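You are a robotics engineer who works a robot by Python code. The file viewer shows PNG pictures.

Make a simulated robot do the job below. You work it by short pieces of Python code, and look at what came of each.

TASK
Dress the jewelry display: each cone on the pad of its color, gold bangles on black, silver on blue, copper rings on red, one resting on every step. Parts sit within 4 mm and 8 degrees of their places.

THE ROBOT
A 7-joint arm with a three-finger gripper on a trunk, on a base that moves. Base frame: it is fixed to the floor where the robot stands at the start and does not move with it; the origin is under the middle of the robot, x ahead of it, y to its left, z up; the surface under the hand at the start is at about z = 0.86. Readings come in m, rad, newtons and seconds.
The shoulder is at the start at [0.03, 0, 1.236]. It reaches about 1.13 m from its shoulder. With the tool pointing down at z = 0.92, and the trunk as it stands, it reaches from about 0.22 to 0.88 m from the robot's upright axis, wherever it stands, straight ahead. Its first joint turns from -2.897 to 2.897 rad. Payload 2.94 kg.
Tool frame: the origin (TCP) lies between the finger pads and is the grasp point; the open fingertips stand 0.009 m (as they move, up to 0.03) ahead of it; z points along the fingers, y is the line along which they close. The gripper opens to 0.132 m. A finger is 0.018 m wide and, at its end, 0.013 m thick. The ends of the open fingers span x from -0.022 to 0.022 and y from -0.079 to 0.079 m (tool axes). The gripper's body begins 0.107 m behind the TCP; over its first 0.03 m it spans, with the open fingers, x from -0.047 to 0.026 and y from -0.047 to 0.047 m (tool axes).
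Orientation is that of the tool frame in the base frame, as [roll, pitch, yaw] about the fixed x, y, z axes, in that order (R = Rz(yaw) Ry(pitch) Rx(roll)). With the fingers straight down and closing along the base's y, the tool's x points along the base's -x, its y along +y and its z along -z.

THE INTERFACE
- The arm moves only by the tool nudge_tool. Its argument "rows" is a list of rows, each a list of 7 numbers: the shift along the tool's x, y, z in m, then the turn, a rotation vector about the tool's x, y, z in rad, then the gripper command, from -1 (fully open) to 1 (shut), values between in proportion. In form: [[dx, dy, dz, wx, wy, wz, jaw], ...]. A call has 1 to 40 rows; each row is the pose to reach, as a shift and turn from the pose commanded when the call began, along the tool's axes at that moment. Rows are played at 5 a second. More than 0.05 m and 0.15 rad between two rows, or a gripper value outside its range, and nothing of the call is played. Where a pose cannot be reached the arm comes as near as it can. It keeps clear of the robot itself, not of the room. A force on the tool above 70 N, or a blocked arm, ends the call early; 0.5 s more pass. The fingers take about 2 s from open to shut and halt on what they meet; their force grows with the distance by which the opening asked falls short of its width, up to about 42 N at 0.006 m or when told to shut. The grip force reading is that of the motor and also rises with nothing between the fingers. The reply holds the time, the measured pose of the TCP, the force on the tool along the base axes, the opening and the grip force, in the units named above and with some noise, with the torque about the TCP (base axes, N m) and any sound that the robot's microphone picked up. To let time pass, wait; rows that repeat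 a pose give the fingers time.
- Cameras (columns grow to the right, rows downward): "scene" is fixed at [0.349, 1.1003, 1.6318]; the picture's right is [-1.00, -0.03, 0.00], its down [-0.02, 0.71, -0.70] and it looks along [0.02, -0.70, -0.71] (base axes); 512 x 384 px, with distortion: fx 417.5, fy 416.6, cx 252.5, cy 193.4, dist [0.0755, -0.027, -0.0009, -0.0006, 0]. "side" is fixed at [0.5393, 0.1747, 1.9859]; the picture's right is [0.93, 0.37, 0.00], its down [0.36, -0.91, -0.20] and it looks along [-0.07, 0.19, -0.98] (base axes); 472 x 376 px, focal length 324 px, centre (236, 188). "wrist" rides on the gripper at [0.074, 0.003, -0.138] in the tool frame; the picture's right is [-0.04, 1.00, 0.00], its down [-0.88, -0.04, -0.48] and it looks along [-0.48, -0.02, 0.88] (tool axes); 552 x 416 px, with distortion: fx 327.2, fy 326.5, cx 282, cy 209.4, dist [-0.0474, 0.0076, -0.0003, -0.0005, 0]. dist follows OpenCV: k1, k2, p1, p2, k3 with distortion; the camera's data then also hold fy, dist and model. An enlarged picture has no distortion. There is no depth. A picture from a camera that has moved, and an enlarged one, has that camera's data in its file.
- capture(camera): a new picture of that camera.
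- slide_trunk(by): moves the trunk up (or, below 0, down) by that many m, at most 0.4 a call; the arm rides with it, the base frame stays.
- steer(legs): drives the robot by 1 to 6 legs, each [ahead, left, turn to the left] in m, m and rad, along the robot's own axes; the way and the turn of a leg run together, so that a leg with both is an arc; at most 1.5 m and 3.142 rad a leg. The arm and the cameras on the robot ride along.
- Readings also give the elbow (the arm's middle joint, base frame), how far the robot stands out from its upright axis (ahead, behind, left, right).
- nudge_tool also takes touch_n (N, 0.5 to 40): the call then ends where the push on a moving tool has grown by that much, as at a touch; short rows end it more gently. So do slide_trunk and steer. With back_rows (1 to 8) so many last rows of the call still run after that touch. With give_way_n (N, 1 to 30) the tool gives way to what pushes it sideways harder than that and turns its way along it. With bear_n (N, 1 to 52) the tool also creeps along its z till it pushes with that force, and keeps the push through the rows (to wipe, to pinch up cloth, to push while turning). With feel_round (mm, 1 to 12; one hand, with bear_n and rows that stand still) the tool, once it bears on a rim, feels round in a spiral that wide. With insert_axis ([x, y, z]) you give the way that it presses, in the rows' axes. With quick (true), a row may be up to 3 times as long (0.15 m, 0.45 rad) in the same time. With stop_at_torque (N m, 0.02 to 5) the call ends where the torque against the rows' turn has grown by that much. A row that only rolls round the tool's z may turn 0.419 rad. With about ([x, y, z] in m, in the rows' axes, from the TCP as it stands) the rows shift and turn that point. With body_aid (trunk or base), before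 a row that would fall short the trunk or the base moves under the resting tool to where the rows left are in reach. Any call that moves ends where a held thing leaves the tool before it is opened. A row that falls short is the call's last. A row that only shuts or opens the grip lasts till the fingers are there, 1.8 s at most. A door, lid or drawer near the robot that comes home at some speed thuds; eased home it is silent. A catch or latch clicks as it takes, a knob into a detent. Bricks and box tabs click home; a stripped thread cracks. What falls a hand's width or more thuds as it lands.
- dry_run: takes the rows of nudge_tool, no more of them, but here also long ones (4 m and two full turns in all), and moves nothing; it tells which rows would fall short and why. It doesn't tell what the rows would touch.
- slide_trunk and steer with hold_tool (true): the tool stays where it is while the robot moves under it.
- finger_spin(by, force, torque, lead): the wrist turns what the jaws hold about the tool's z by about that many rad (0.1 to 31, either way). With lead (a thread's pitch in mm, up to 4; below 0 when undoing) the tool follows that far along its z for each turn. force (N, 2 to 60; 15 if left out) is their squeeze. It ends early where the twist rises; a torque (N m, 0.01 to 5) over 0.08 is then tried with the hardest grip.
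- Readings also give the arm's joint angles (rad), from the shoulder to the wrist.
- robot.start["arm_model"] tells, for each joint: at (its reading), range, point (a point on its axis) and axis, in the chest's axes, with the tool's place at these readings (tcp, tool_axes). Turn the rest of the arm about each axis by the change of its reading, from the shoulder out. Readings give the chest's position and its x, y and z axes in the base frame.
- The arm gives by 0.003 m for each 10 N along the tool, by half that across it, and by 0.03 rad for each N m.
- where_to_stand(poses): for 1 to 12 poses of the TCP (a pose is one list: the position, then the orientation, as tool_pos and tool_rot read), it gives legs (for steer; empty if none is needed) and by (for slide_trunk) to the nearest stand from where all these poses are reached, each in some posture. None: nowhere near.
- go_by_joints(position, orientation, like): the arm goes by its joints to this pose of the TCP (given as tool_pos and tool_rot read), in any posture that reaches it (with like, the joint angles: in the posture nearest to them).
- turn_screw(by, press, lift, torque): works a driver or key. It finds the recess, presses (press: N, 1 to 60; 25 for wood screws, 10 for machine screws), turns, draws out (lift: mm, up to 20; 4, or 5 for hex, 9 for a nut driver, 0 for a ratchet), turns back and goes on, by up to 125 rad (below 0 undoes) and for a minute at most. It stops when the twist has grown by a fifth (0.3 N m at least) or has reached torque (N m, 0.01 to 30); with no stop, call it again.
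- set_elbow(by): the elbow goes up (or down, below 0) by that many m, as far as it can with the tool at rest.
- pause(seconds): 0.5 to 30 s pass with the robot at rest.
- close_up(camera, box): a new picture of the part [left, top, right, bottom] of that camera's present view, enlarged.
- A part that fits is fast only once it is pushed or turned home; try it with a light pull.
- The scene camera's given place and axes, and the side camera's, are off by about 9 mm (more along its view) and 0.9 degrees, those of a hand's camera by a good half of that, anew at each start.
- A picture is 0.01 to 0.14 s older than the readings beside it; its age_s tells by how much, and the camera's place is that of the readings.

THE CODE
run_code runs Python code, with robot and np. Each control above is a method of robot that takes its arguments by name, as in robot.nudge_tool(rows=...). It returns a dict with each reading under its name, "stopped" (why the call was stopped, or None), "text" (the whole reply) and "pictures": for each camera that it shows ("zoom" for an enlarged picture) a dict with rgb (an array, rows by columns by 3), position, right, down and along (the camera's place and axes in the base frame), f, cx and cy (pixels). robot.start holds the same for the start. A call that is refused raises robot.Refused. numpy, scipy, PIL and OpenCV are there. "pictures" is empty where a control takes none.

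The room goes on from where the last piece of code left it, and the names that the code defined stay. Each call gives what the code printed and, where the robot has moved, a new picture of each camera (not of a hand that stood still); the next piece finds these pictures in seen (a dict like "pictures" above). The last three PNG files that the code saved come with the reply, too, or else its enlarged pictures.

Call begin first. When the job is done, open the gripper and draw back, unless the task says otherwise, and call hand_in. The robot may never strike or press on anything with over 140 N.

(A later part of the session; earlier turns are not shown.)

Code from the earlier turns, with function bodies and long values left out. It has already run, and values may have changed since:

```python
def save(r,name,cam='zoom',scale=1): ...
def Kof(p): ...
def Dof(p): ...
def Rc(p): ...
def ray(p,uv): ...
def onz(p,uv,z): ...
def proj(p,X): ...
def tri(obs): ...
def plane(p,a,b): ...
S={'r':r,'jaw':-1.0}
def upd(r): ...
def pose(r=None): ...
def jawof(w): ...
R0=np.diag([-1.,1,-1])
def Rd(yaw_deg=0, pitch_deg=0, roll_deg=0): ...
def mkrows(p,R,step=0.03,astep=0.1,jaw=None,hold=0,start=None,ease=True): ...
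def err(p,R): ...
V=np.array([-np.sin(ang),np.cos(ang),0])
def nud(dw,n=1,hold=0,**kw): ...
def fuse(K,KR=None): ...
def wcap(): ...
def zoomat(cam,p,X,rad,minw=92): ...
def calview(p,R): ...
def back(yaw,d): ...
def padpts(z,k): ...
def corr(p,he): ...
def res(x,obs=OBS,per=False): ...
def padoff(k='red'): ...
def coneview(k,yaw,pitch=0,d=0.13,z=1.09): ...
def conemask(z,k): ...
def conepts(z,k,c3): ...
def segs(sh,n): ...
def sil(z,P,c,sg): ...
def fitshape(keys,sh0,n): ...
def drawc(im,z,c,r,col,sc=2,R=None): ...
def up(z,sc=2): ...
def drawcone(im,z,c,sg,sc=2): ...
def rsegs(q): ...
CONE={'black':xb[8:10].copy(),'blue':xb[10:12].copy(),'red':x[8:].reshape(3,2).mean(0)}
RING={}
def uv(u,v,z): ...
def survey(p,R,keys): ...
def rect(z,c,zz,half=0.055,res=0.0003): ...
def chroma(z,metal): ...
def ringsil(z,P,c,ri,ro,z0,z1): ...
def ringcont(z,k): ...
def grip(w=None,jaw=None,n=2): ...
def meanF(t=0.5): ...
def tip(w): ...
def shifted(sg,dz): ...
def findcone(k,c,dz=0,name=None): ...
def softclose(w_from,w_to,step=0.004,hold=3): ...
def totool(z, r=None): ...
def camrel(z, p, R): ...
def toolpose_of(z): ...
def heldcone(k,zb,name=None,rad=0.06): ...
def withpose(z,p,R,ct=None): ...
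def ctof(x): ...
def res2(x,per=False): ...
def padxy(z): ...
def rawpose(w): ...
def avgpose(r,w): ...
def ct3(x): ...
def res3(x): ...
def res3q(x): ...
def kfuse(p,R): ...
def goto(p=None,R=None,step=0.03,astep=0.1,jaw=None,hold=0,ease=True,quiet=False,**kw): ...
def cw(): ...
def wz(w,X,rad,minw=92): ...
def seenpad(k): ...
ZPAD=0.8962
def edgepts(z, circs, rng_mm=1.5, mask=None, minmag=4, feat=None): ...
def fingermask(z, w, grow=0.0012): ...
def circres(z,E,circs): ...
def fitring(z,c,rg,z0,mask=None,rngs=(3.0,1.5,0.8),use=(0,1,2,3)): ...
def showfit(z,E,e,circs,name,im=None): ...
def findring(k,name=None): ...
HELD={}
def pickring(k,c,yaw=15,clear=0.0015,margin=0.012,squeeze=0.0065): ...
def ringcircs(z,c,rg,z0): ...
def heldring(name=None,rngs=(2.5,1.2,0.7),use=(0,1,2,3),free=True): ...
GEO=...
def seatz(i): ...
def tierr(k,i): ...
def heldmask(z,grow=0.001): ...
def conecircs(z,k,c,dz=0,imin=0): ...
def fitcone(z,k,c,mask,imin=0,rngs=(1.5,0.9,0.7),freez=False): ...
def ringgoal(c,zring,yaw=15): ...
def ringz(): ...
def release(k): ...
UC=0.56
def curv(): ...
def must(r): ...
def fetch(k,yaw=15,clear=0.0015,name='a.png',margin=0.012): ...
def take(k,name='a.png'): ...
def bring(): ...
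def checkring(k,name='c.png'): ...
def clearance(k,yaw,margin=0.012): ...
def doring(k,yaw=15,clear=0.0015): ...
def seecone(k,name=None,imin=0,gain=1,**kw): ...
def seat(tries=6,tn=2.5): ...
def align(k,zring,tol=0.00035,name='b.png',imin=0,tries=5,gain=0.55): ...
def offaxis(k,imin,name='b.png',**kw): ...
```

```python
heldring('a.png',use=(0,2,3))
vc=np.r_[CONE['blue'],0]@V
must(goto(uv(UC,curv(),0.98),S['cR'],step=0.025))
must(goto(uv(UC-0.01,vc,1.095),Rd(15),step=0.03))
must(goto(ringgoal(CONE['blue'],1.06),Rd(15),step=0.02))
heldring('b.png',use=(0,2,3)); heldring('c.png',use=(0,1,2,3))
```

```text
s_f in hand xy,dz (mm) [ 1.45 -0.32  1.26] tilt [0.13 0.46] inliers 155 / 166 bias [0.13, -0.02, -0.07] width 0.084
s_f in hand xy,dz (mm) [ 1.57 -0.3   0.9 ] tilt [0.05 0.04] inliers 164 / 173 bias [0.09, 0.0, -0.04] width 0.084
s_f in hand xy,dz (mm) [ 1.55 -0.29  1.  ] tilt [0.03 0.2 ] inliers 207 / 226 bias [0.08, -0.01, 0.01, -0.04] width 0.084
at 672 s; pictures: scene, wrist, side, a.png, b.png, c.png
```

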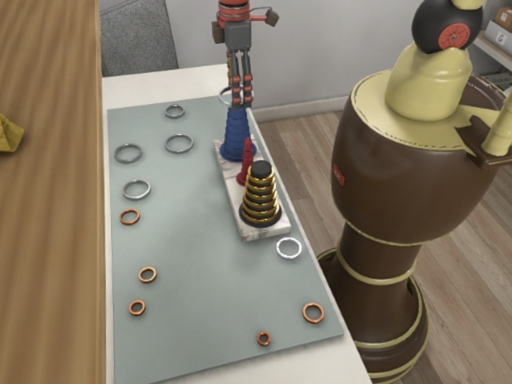

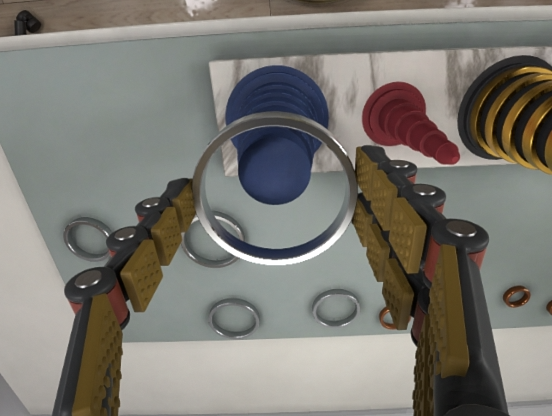

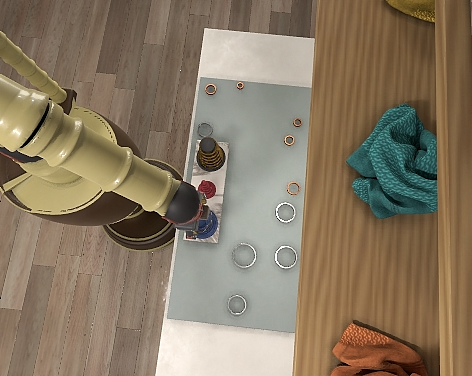

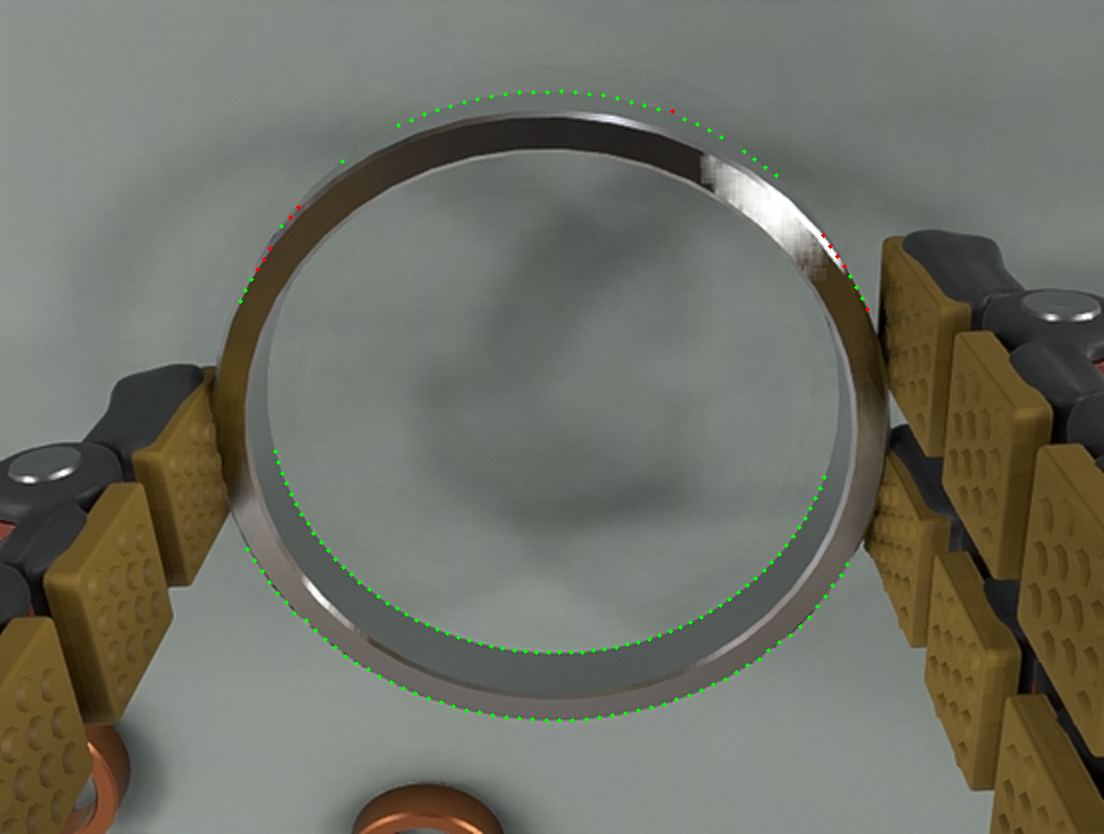

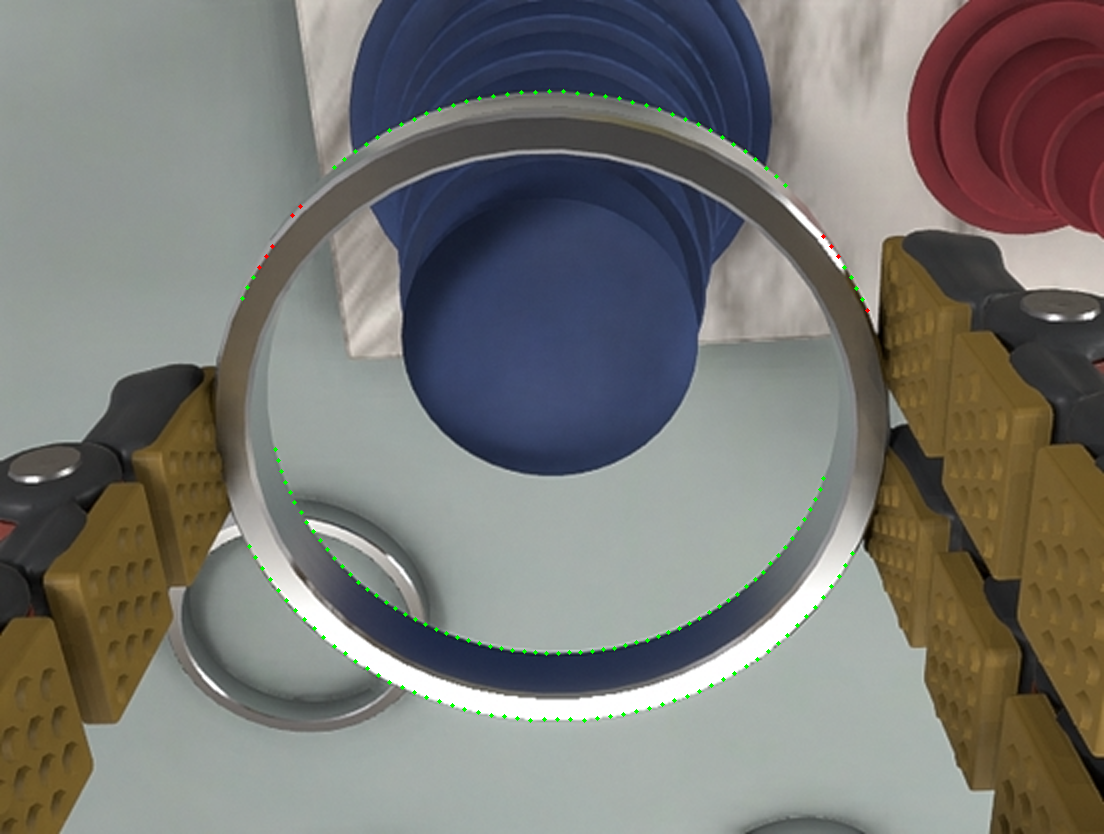

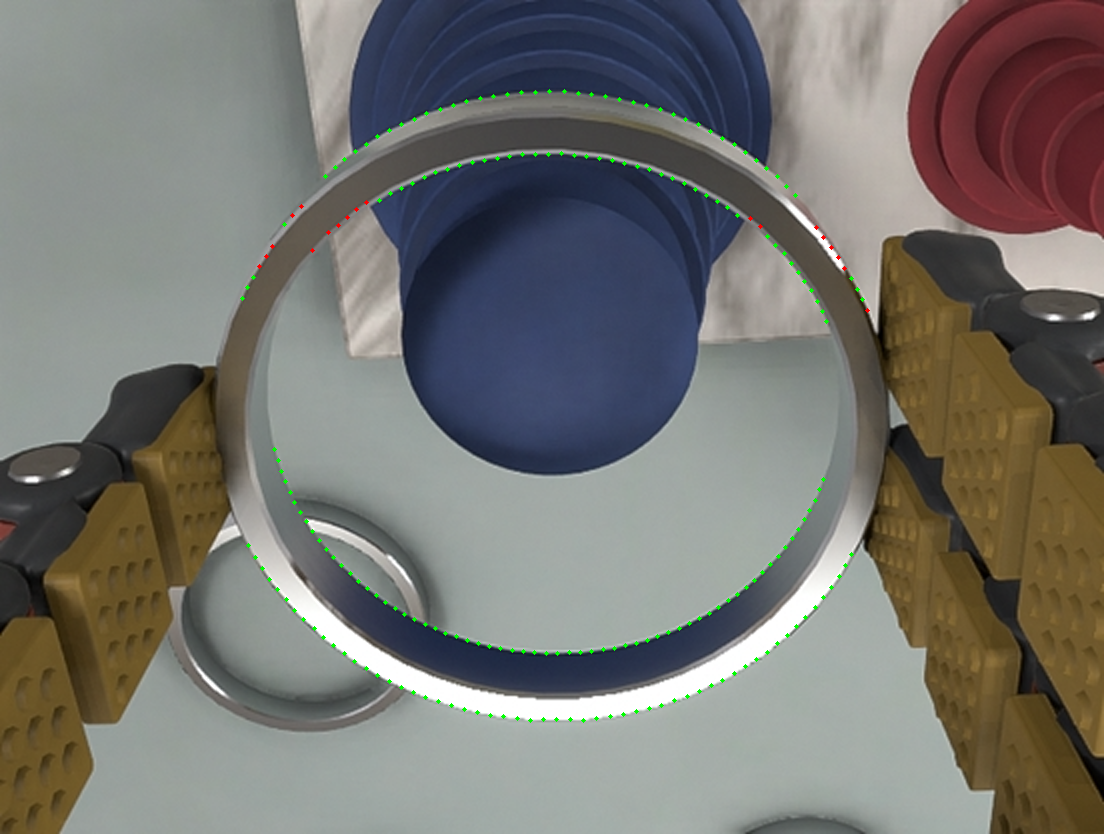

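```python
def absorb():
    HELD['zb']-=float(np.clip(HELD['fit'][2],-0.002,0.002))
absorb()
xs=[]
for i in range(3):
    goto(S['cp']+[0,0,-0.012],S['cR'],step=0.005,touch_n=2.5); xs.append(seecone('blue','a.png',0,freez=True))
print(np.array(xs)); CONE['blue']=np.mean(xs,0)[:2]
def lower():
    rg=RING[HELD['k']]; k=rg['cone']; i=rg['i']; im=max(i-1,0)
    align(k,ringz(),tol=0.0008,imin=im,tries=3)
    zr=seatz(i+1)+0.0045
    must(goto(ringgoal(CONE[k],zr),Rd(15),step=0.005,touch_n=2.5))
    return align(k,zr,imin=im)
def bring():
    rg=RING[HELD['k']]; k=rg['cone']; i=rg['i']; vc=np.r_[CONE[k],0]@V
    must(goto(uv(UC,curv(),0.98),S['cR'],step=0.025))
    if rg['yaw']!=15: must(goto(uv(UC,curv(),0.98),Rd(15),astep=0.12))
    must(goto(uv(UC-0.01,vc,1.095),Rd(15),step=0.03))
    top=ZPAD+(0.150 if k!='red' else 0.128)
    must(goto(ringgoal(CONE[k],1.06),Rd(15),step=0.02))
    if k=='red': must(goto(ringgoal(CONE[k],top+0.010),Rd(15),step=0.012))
    if k=='blue': heldring('a.png',rngs=(1.2,0.7,0.6))
    absorb()
    return lower()
print(lower())
if seat(): release('blue'); checkring('s_f')
```

```text
blue seen off by [ 0.39  0.35 -0.42] inl 194 / 199 per ledge {0: (50, 0.01), 1: (44, -0.03), 2: (24, -0.05), 3: (1, 0.09), 4: (30, 0.08), 5: (50, 0.05)}
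blue seen off by [-0.27  0.85  0.13] inl 168 / 173 per ledge {0: (50, -0.0), 1: (40, -0.03), 2: (10, -0.05), 3: (4, 0.17), 4: (22, -0.01), 5: (47, 0.04)}
blue seen off by [-0.54  0.77  0.28] inl 182 / 194 per ledge {0: (50, -0.0), 1: (37, -0.04), 3: (11, 0.16), 4: (46, -0.02), 5: (50, 0.04)}
[[ 0.3954  0.219  -0.0004]
 [ 0.3947  0.2195  0.0001]
 [ 0.3945  0.2194  0.0003]]
blue seen off by [-0.28  0.19  0.32] inl 182 / 195 per ledge {0: (50, 0.0), 1: (37, -0.04), 3: (14, 0.1), 4: (44, -0.03), 5: (50, 0.05)}
   ring off axis (mm) [0.56 0.63]
blue seen off by [ 0.59  0.08 -0.4 ] inl 181 / 194 per ledge {0: (49, 0.0), 1: (34, -0.05), 3: (15, 0.07), 4: (46, -0.02), 5: (50, 0.06)}
   ring off axis (mm) [-0.43  0.17]
blue seen off by [-0.04 -0.34 -0.29] inl 157 / 158 per ledge {1: (47, -0.01), 2: (48, -0.01), 3: (37, -0.01), 4: (26, 0.04)}
   ring off axis (mm) [0.1  1.42]
blue seen off by [-0.25  0.57  0.38] inl 158 / 160 per ledge {1: (49, -0.01), 2: (48, -0.01), 3: (37, -0.0), 4: (26, 0.04)}
   ring off axis (mm) [ 0.22 -0.38]
blue seen off by [-0.05  0.04 -0.13] inl 156 / 157 per ledge {1: (50, -0.01), 2: (48, -0.02), 3: (36, -0.01), 4: (23, 0.05)}
   ring off axis (mm) [ 0.18 -0.25]
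True
touch False ring bottom above seat (mm) 12.4 [-0.25 -0.15 -0.45] 0.084
opened to 0.0961 [0.06 0.03 0.04]
at 700 s; pictures: scene, wrist, side, a.png, b.png, c.png
```

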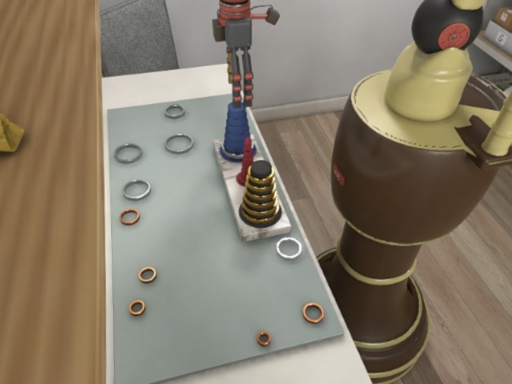

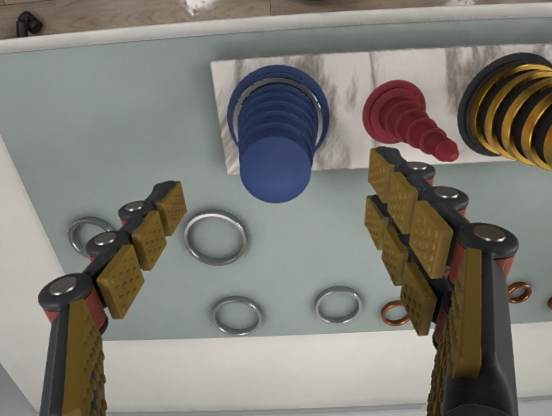

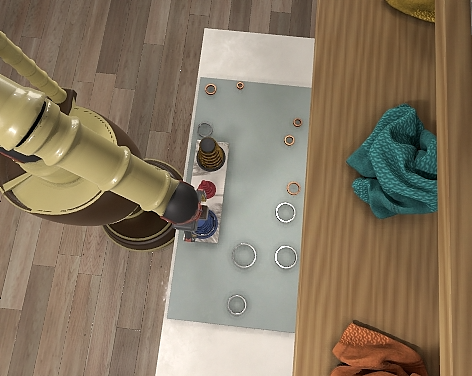

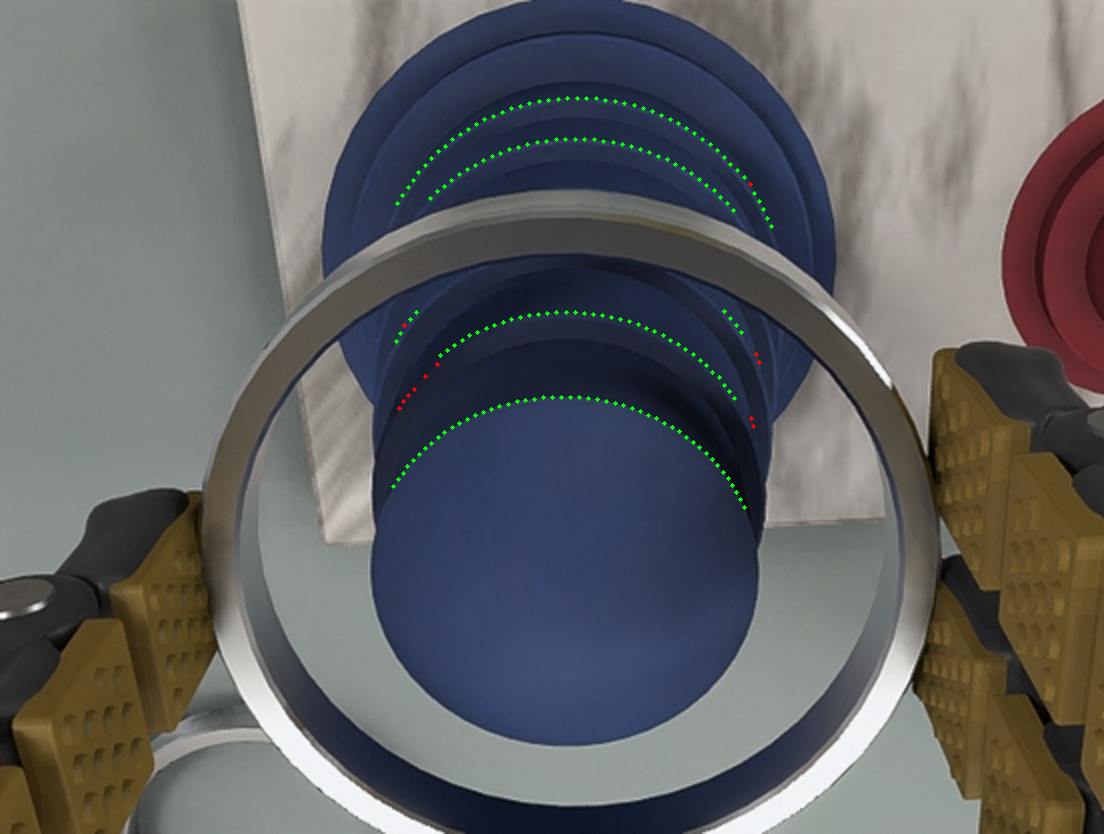

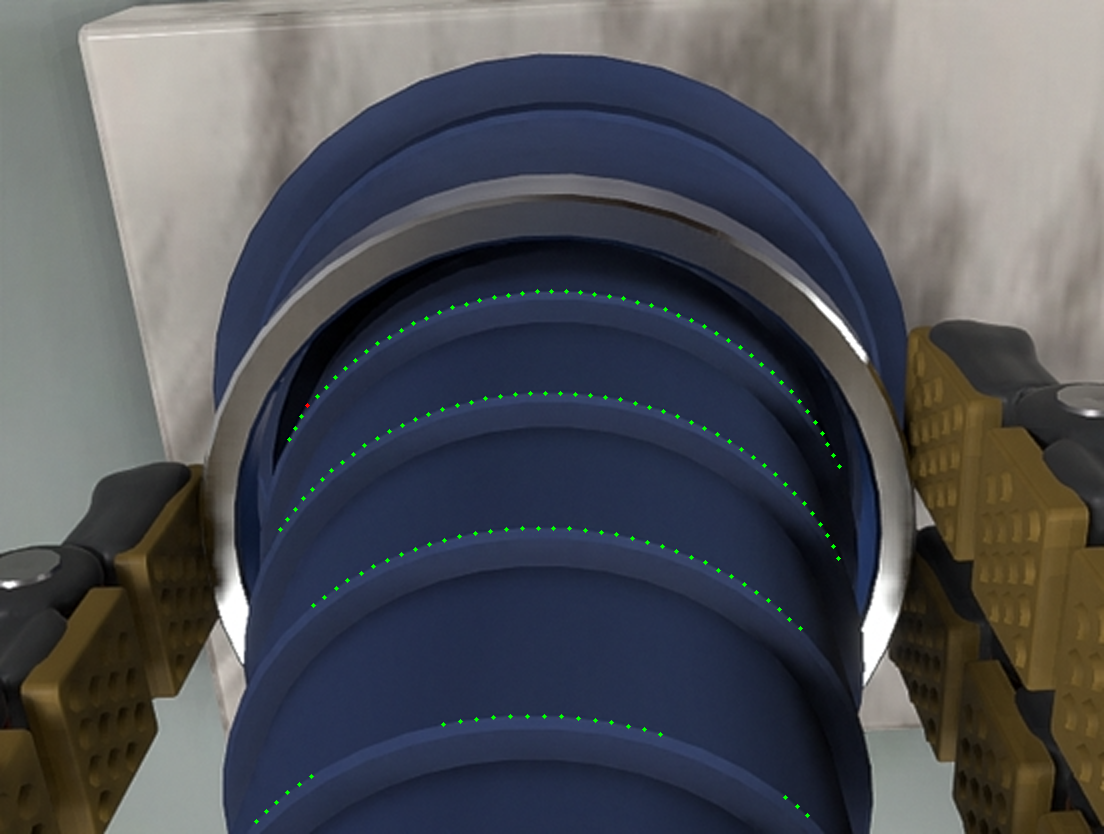

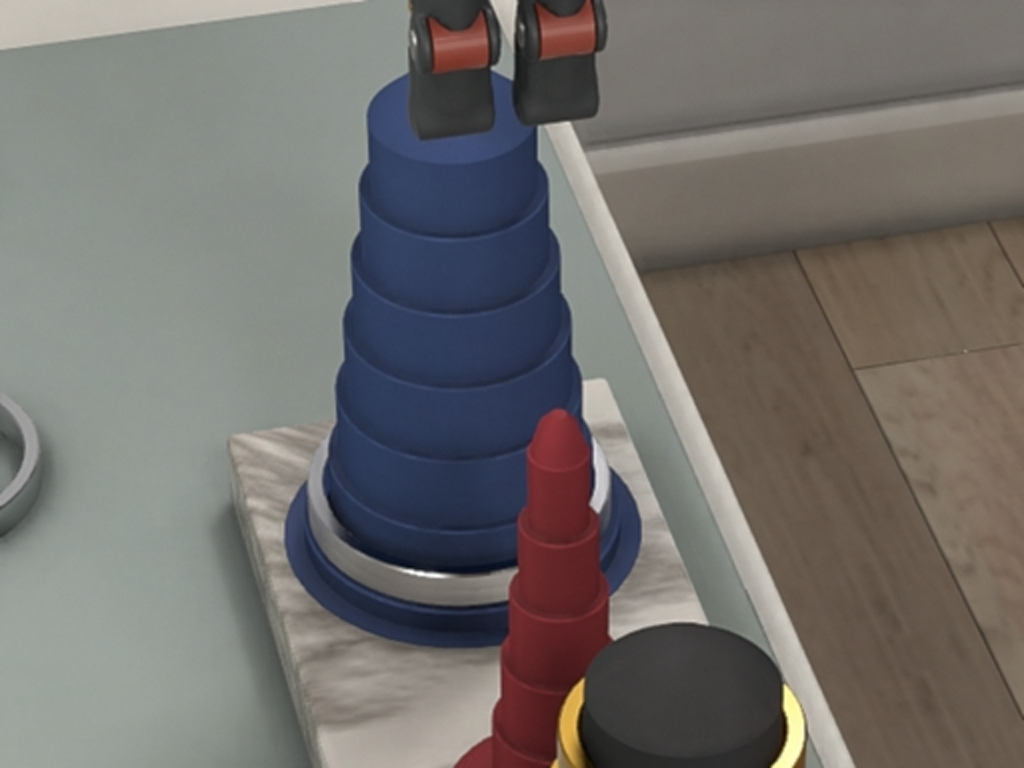

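```python
def take(k,name='a.png'):
    rg=RING[k]; pickring(k,rg['c'],rg['yaw'],rg['clear'],rg['margin'])
    return heldring(name,use=(0,2,3) if k[0]=='s' else (0,1,2,3))
def doring(k,yaw=15,clear=0.0015):
    c0=RING[k]['c'].copy(); fetch(k,yaw,clear)
    if np.linalg.norm(RING[k]['c']-c0)>0.0042: print('ring not where expected'); return False
    x=take(k)
    if np.abs(x[:2]).max()>0.003 or np.degrees(np.abs(x[3:]).max())>2.5: print('ring sits oddly in the hand'); return False
    ok=bring(); print('aligned',ok)
    if seat(): release(RING[k]['cone']); checkring(k); print(k,'released'); return True
    print(k,'NOT seated, still held'); return False
doring('s_b',15)
```

```text
s_b at [0.5617 0.1718] moved [-0.68 -0.33] inliers 100 / 126 bias [0.11, 0.16]
touch True mat height off by (mm) -1.55
grip 0.0787 40.4 expected 0.0786
s_b in hand xy,dz (mm) [ 2.37 -0.08 -0.29] tilt [-0.39  3.33] inliers 148 / 164 bias [0.07, 0.01, -0.05] width 0.0787
ring sits oddly in the hand
at 716 s; pictures: scene, wrist, side, a.png
```

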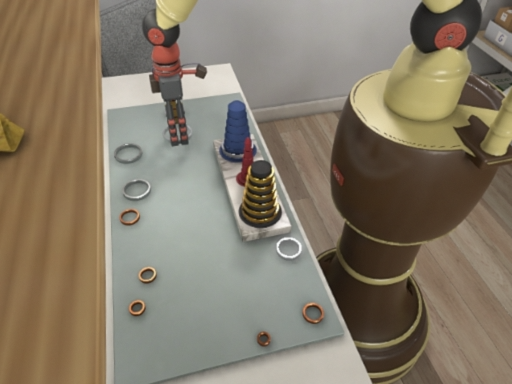

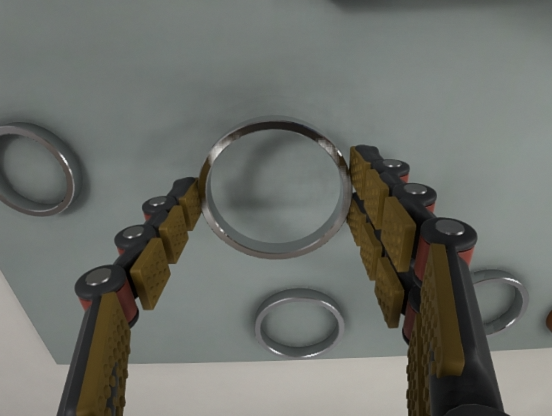

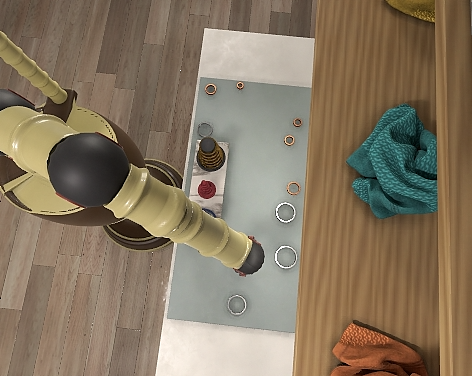

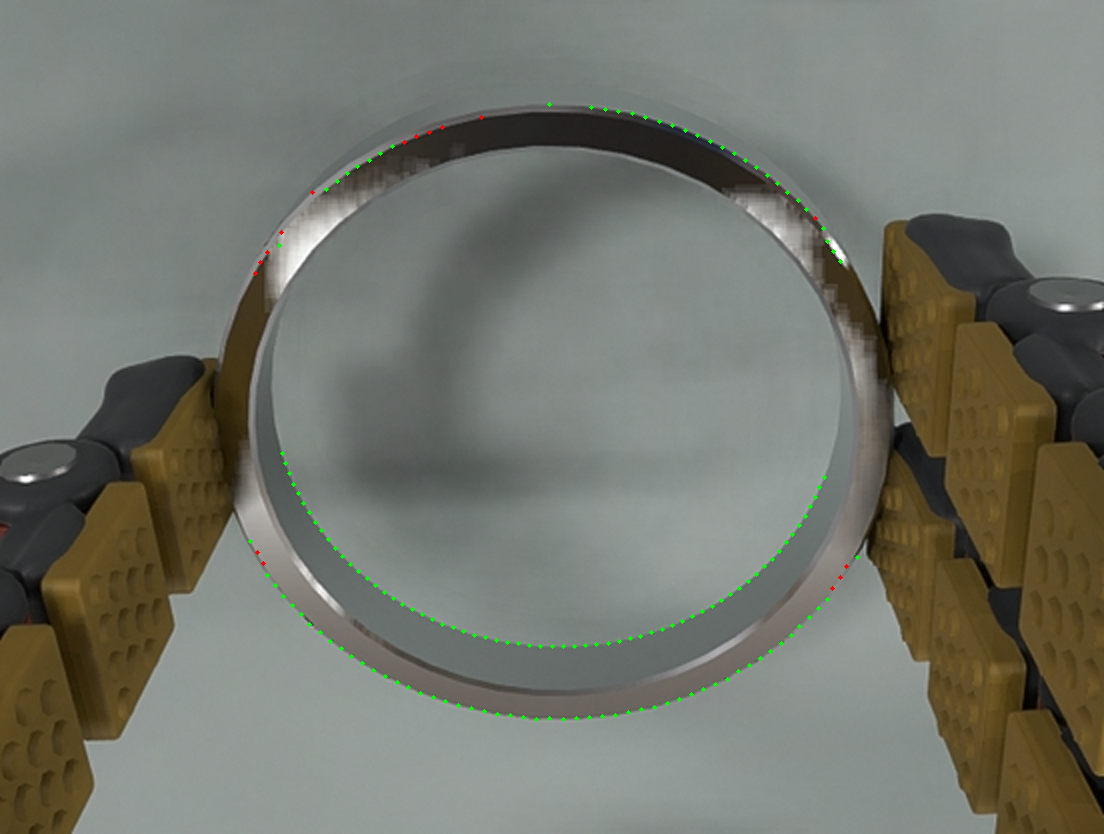

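```python
def take(k,name='a.png'):
    rg=RING[k]; pickring(k,rg['c'],rg['yaw'],rg['clear'],rg['margin'])
    return heldring(name,use=(0,1,3) if k[0]=='s' else (0,1,2,3))
HELD['xy']=np.zeros(2); x=heldring('a.png',use=(0,1,3))
if np.abs(x[:2]).max()<0.003 and np.degrees(np.abs(x[3:]).max())<2.5:
    print('aligned',bring())
    if seat(): release('blue'); checkring('s_b')
```

```text
s_b in hand xy,dz (mm) [-0.45 -0.11  1.93] tilt [0.37 0.08] inliers 166 / 179 bias [0.08, 0.01, -0.07] width 0.0787
s_b in hand xy,dz (mm) [ 0.39 -0.09  0.82] tilt [0.12 0.08] inliers 207 / 216 bias [0.02, -0.01, 0.0, -0.01] width 0.0787
blue seen off by [ 0.58 -0.54  0.77] inl 191 / 202 per ledge {0: (50, -0.02), 1: (49, -0.02), 2: (48, 0.0), 3: (25, 0.01), 5: (30, 0.09)}
   ring off axis (mm) [1.14 0.36]
blue seen off by [-0.83 -0.29  0.12] inl 192 / 197 per ledge {0: (50, -0.01), 1: (48, -0.03), 2: (49, -0.01), 3: (29, 0.01), 5: (21, 0.1)}
   ring off axis (mm) [1.41 0.46]
blue seen off by [ 0.56  0.27 -0.46] inl 190 / 197 per ledge {0: (50, -0.04), 1: (49, -0.01), 2: (46, -0.01), 3: (18, -0.0), 4: (2, 0.29), 5: (32, 0.08)}
   ring off axis (mm) [-0.43 -0.24]
blue seen off by [-0.06 -0.84 -0.61] inl 170 / 171 per ledge {0: (28, -0.02), 2: (49, -0.01), 3: (49, -0.02), 4: (36, 0.01), 5: (9, 0.09)}
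   ring off axis (mm) [-0.09  0.51]
blue seen off by [ 0.03 -0.25 -0.93] inl 173 / 175 per ledge {0: (29, -0.02), 2: (50, -0.01), 3: (49, -0.01), 4: (37, 0.0), 5: (10, 0.08)}
   ring off axis (mm) [-0.04  0.43]
blue seen off by [0.11 0.43 0.52] inl 158 / 159 per ledge {0: (23, -0.02), 2: (49, 0.02), 3: (47, -0.0), 4: (34, 0.01), 5: (6, 0.07)}
   ring off axis (mm) [-0.1  -0.39]
blue seen off by [-0.06 -0.04  0.36] inl 171 / 172 per ledge {0: (29, -0.02), 2: (49, -0.0), 3: (49, -0.0), 4: (36, 0.0), 5: (9, 0.08)}
   ring off axis (mm) [ 0.08 -0.21]
aligned True
touch True ring bottom above seat (mm) 3.0 [-0.42 -0.35 -0.53] 0.0787
opened to 0.0891 [-0.01  0.09  0.28]
at 750 s; pictures: scene, wrist, side, a.png, b.png, c.png
```

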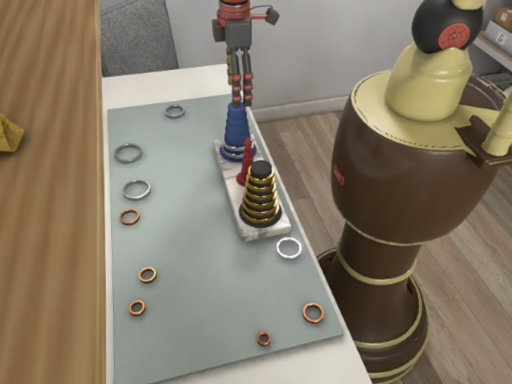

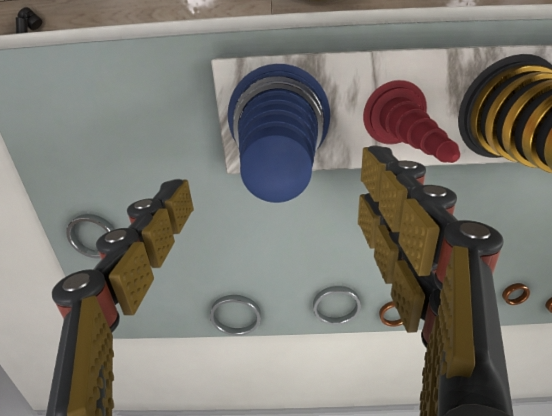

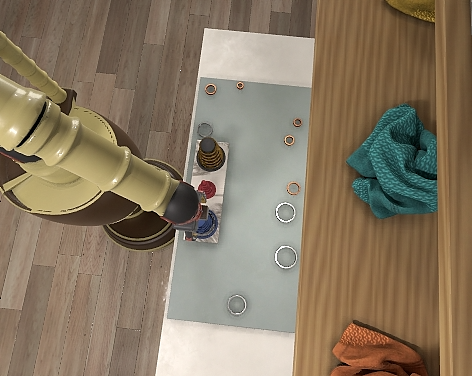

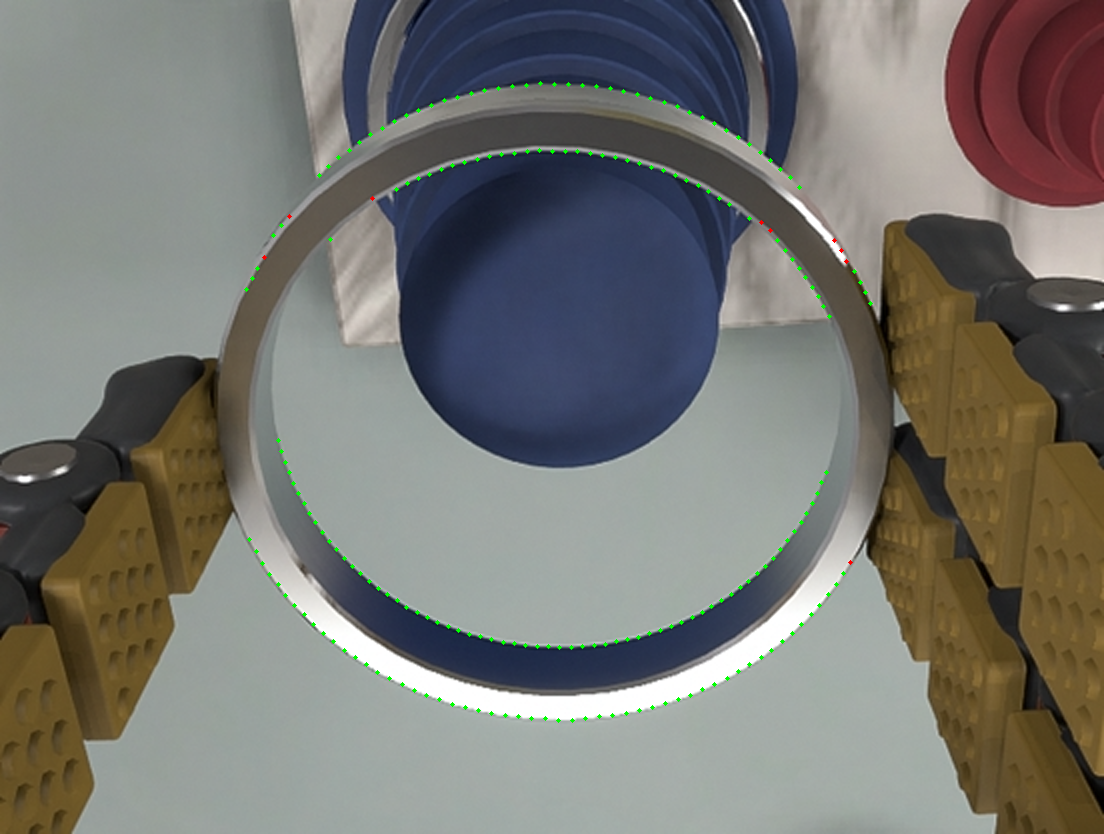

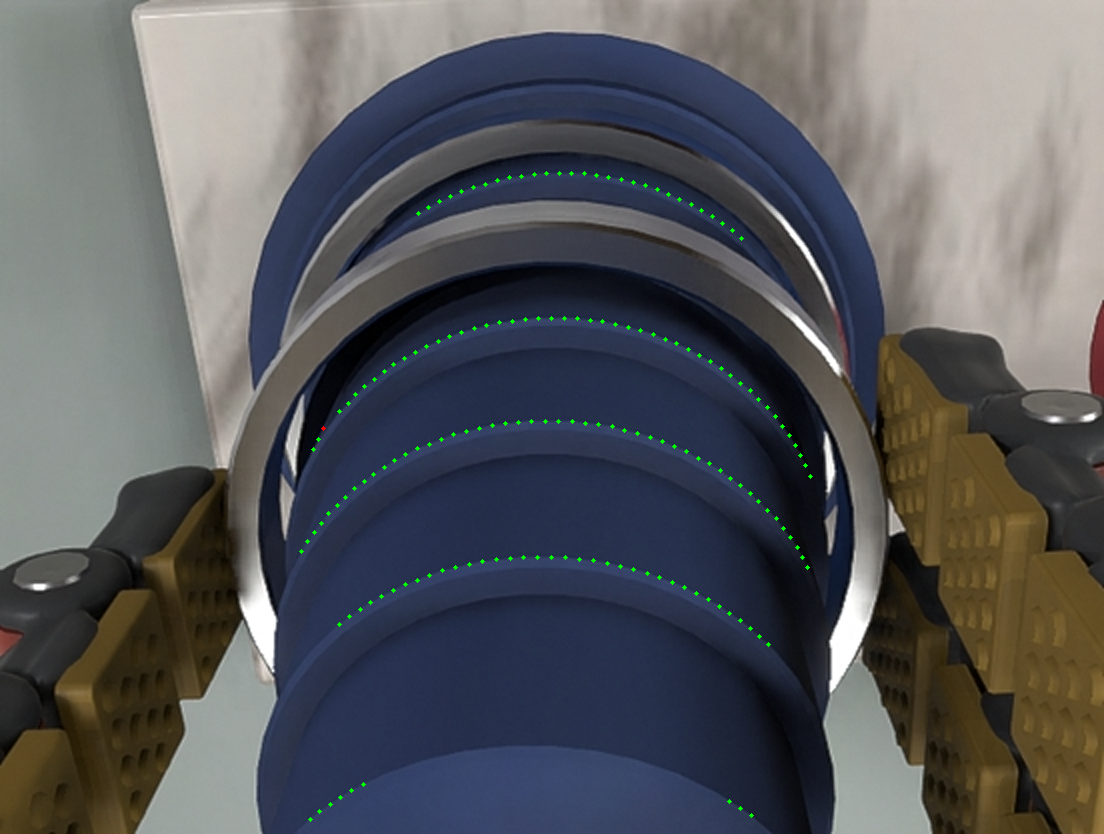

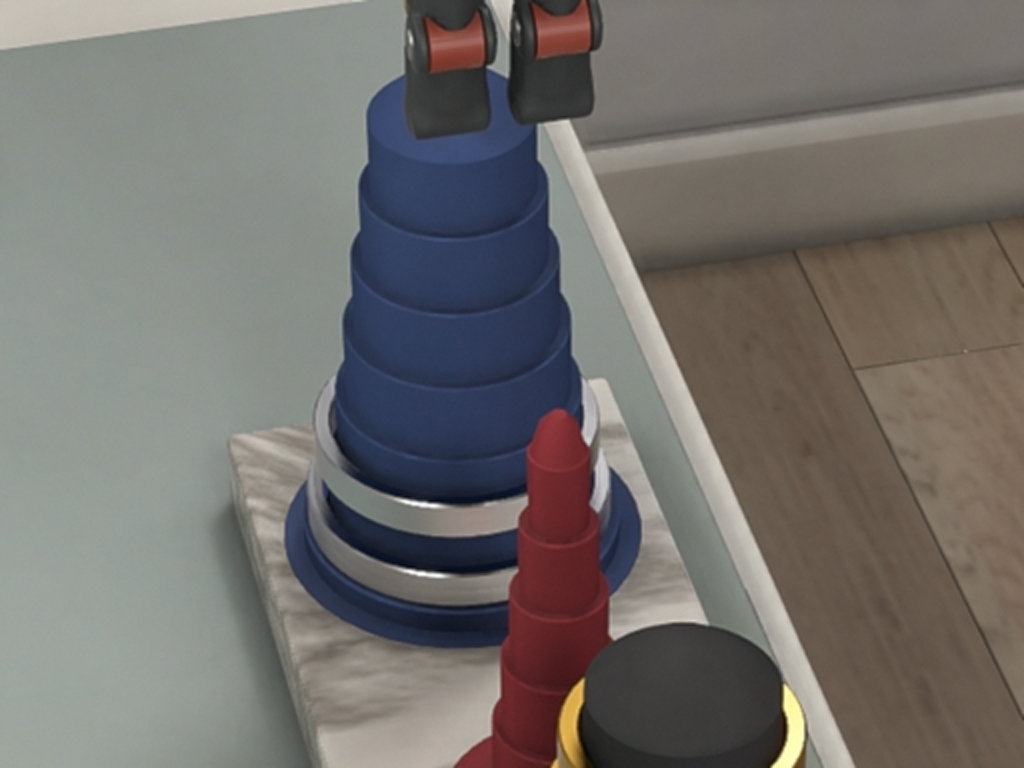

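```python
doring('s_c',15)
```

```text
s_c at [0.6937 0.218 ] moved [2.   0.77] inliers 91 / 125 bias [-0.01, 0.04]
touch True mat height off by (mm) 0.14
grip 0.0721 39.6 expected 0.0726
s_c in hand xy,dz (mm) [-1.4   0.46  1.43] tilt [-0.77 -0.17] inliers 174 / 179 bias [0.01, 0.01, -0.01] width 0.0721
s_c in hand xy,dz (mm) [-0.93  0.3   0.97] tilt [-0.13  0.2 ] inliers 209 / 215 bias [-0.0, -0.01, 0.0, 0.0] width 0.0721
blue seen off by [ 0.39 -0.34  1.2 ] inl 146 / 149 per ledge {1: (48, -0.05), 2: (49, -0.02), 3: (36, 0.02), 5: (16, 0.12)}
   ring off axis (mm) [-0.1   0.14]
blue seen off by [-0.24 -0.19  0.02] inl 165 / 166 per ledge {1: (33, -0.01), 3: (50, -0.02), 4: (49, -0.01), 5: (34, 0.02)}
   ring off axis (mm) [ 0.73 -0.49]
blue seen off by [-0.36 -0.02 -0.6 ] inl 168 / 170 per ledge {1: (34, -0.03), 3: (50, 0.01), 4: (50, -0.0), 5: (36, 0.02)}
   ring off axis (mm) [ 0.77 -0.27]
blue seen off by [ 0.04 -0.31 -0.1 ] inl 162 / 165 per ledge {1: (32, -0.02), 3: (50, -0.02), 4: (49, 0.0), 5: (34, 0.03)}
   ring off axis (mm) [0.35 0.12]
blue seen off by [-0.19 -0.35  0.62] inl 164 / 166 per ledge {1: (33, -0.03), 3: (50, -0.0), 4: (49, 0.0), 5: (34, 0.02)}
   ring off axis (mm) [0.41 0.34]
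blue seen off by [ 0.75 -0.42 -0.14] inl 154 / 155 per ledge {1: (25, -0.04), 3: (49, 0.0), 4: (48, 0.0), 5: (33, 0.02)}
   ring off axis (mm) [-0.57  0.51]
aligned False
touch True ring bottom above seat (mm) 2.9 [-0.14  0.14  0.45] 0.0721
opened to 0.0835 [ 0.11 -0.18 -0.06]
s_c released
at 797 s; pictures: scene, wrist, side, a.png, b.png, c.png
```

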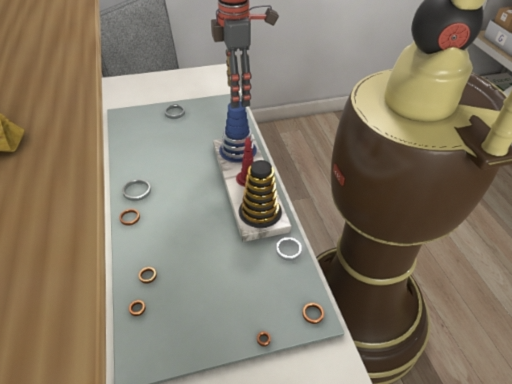

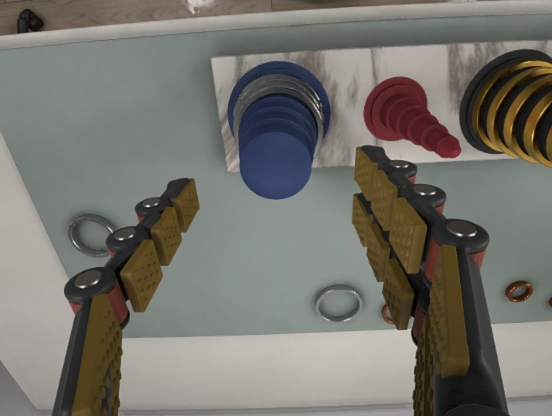

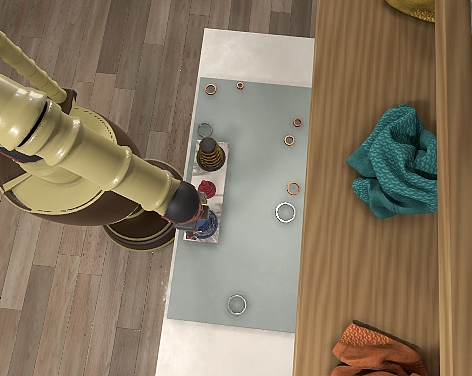

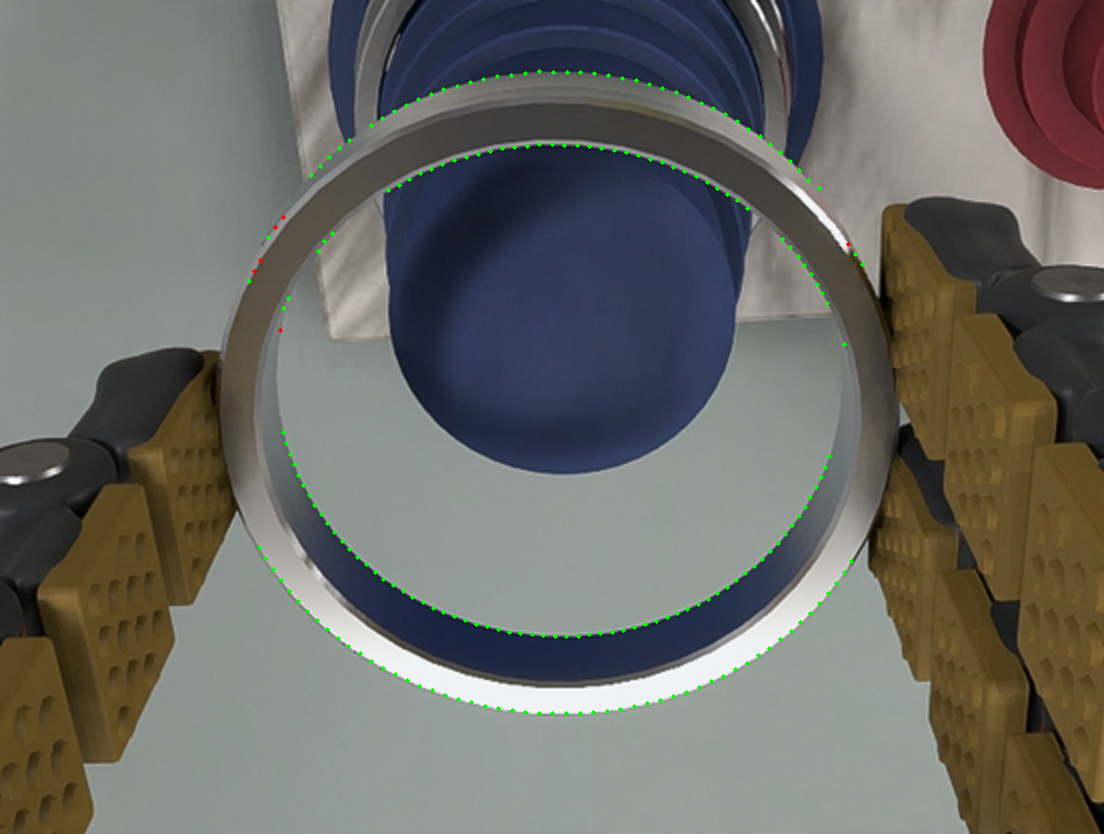

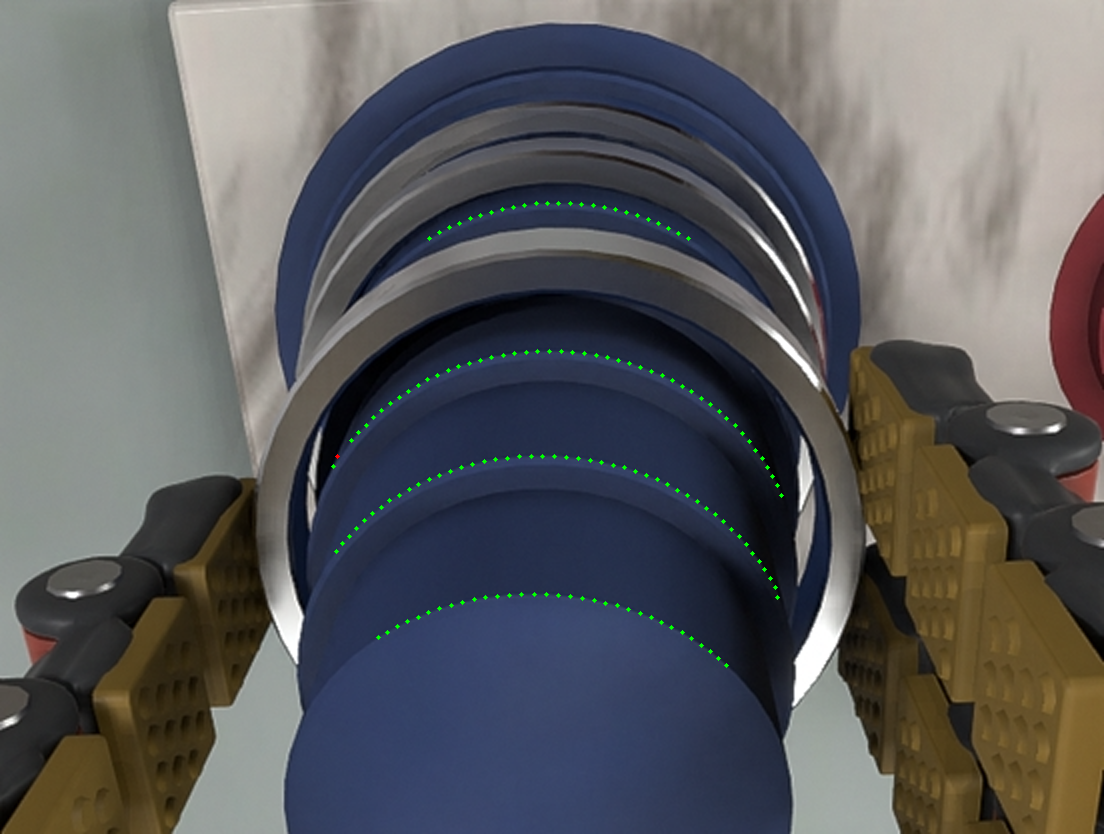

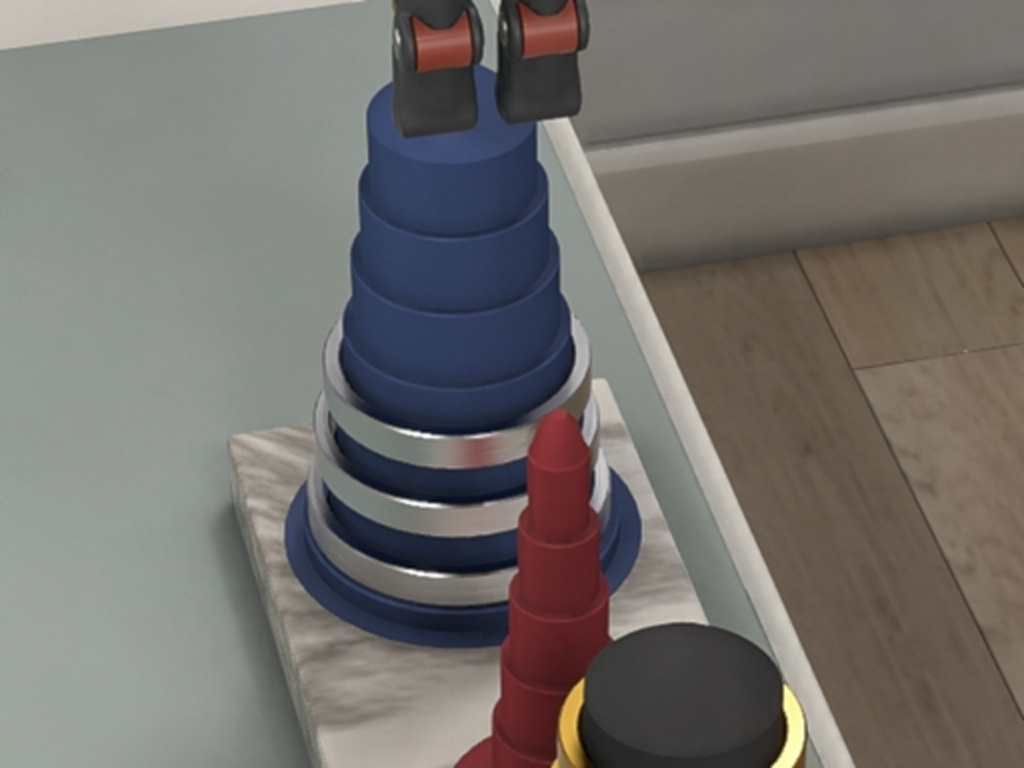

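```python
print({y:round(clearance('s_d',y)*1000) for y in (0,15,30,45)}); doring('s_d',15)
```

```text
{0: 15, 15: 14, 30: 11, 45: 19}
s_d at [0.64   0.3563] moved [-1.27  1.12] inliers 89 / 128 bias [-0.01, 0.28]
touch True mat height off by (mm) -0.15
grip 0.0665 39.9 expected 0.0666
s_d in hand xy,dz (mm) [0.45 0.34 1.31] tilt [-0.44 -0.59] inliers 162 / 180 bias [-0.07, 0.04, 0.02] width 0.0665
s_d in hand xy,dz (mm) [0.85 0.22 1.01] tilt [-0.01  0.02] inliers 222 / 231 bias [-0.03, 0.0, -0.0, 0.02] width 0.0665
blue seen off by [ 0.47 -1.1   1.88] inl 111 / 114 per ledge {2: (50, -0.03), 3: (49, 0.0), 4: (13, 0.07), 5: (2, 0.26)}
   ring off axis (mm) [-1.1  -0.35]
blue seen off by [0.31 0.41 0.74] inl 118 / 121 per ledge {2: (48, -0.03), 3: (50, 0.0), 4: (22, 0.04), 5: (1, 0.14)}
   ring off axis (mm) [-0.84 -0.69]
blue seen off by [ 0.28 -0.32  0.74] inl 118 / 120 per ledge {2: (50, -0.03), 3: (50, -0.0), 4: (20, 0.04)}
   ring off axis (mm) [-0.7  -0.04]
blue seen off by [-0.54 -0.99  0.16] inl 136 / 137 per ledge {2: (38, -0.03), 4: (50, -0.01), 5: (49, 0.02)}
   ring off axis (mm) [1.05 0.59]
blue seen off by [0.59 0.51 0.04] inl 126 / 127 per ledge {2: (31, -0.03), 4: (48, -0.0), 5: (48, 0.02)}
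   ring off axis (mm) [-0.42 -0.54]
blue seen off by [ 0.31 -0.94  0.28] inl 128 / 129 per ledge {2: (33, -0.03), 4: (49, -0.0), 5: (47, 0.02)}
   ring off axis (mm) [-0.5   0.67]
blue seen off by [0.12 0.28 0.1 ] inl 128 / 130 per ledge {2: (32, -0.04), 4: (50, 0.01), 5: (48, 0.02)}
   ring off axis (mm) [-0.33 -0.04]
aligned True
touch True ring bottom above seat (mm) 3.1 [0.3  0.02 0.01] 0.0665
opened to 0.0773 [ 0.01 -0.03 -0.21]
s_d released
at 843 s; pictures: scene, wrist, side, a.png, b.png, c.png
```

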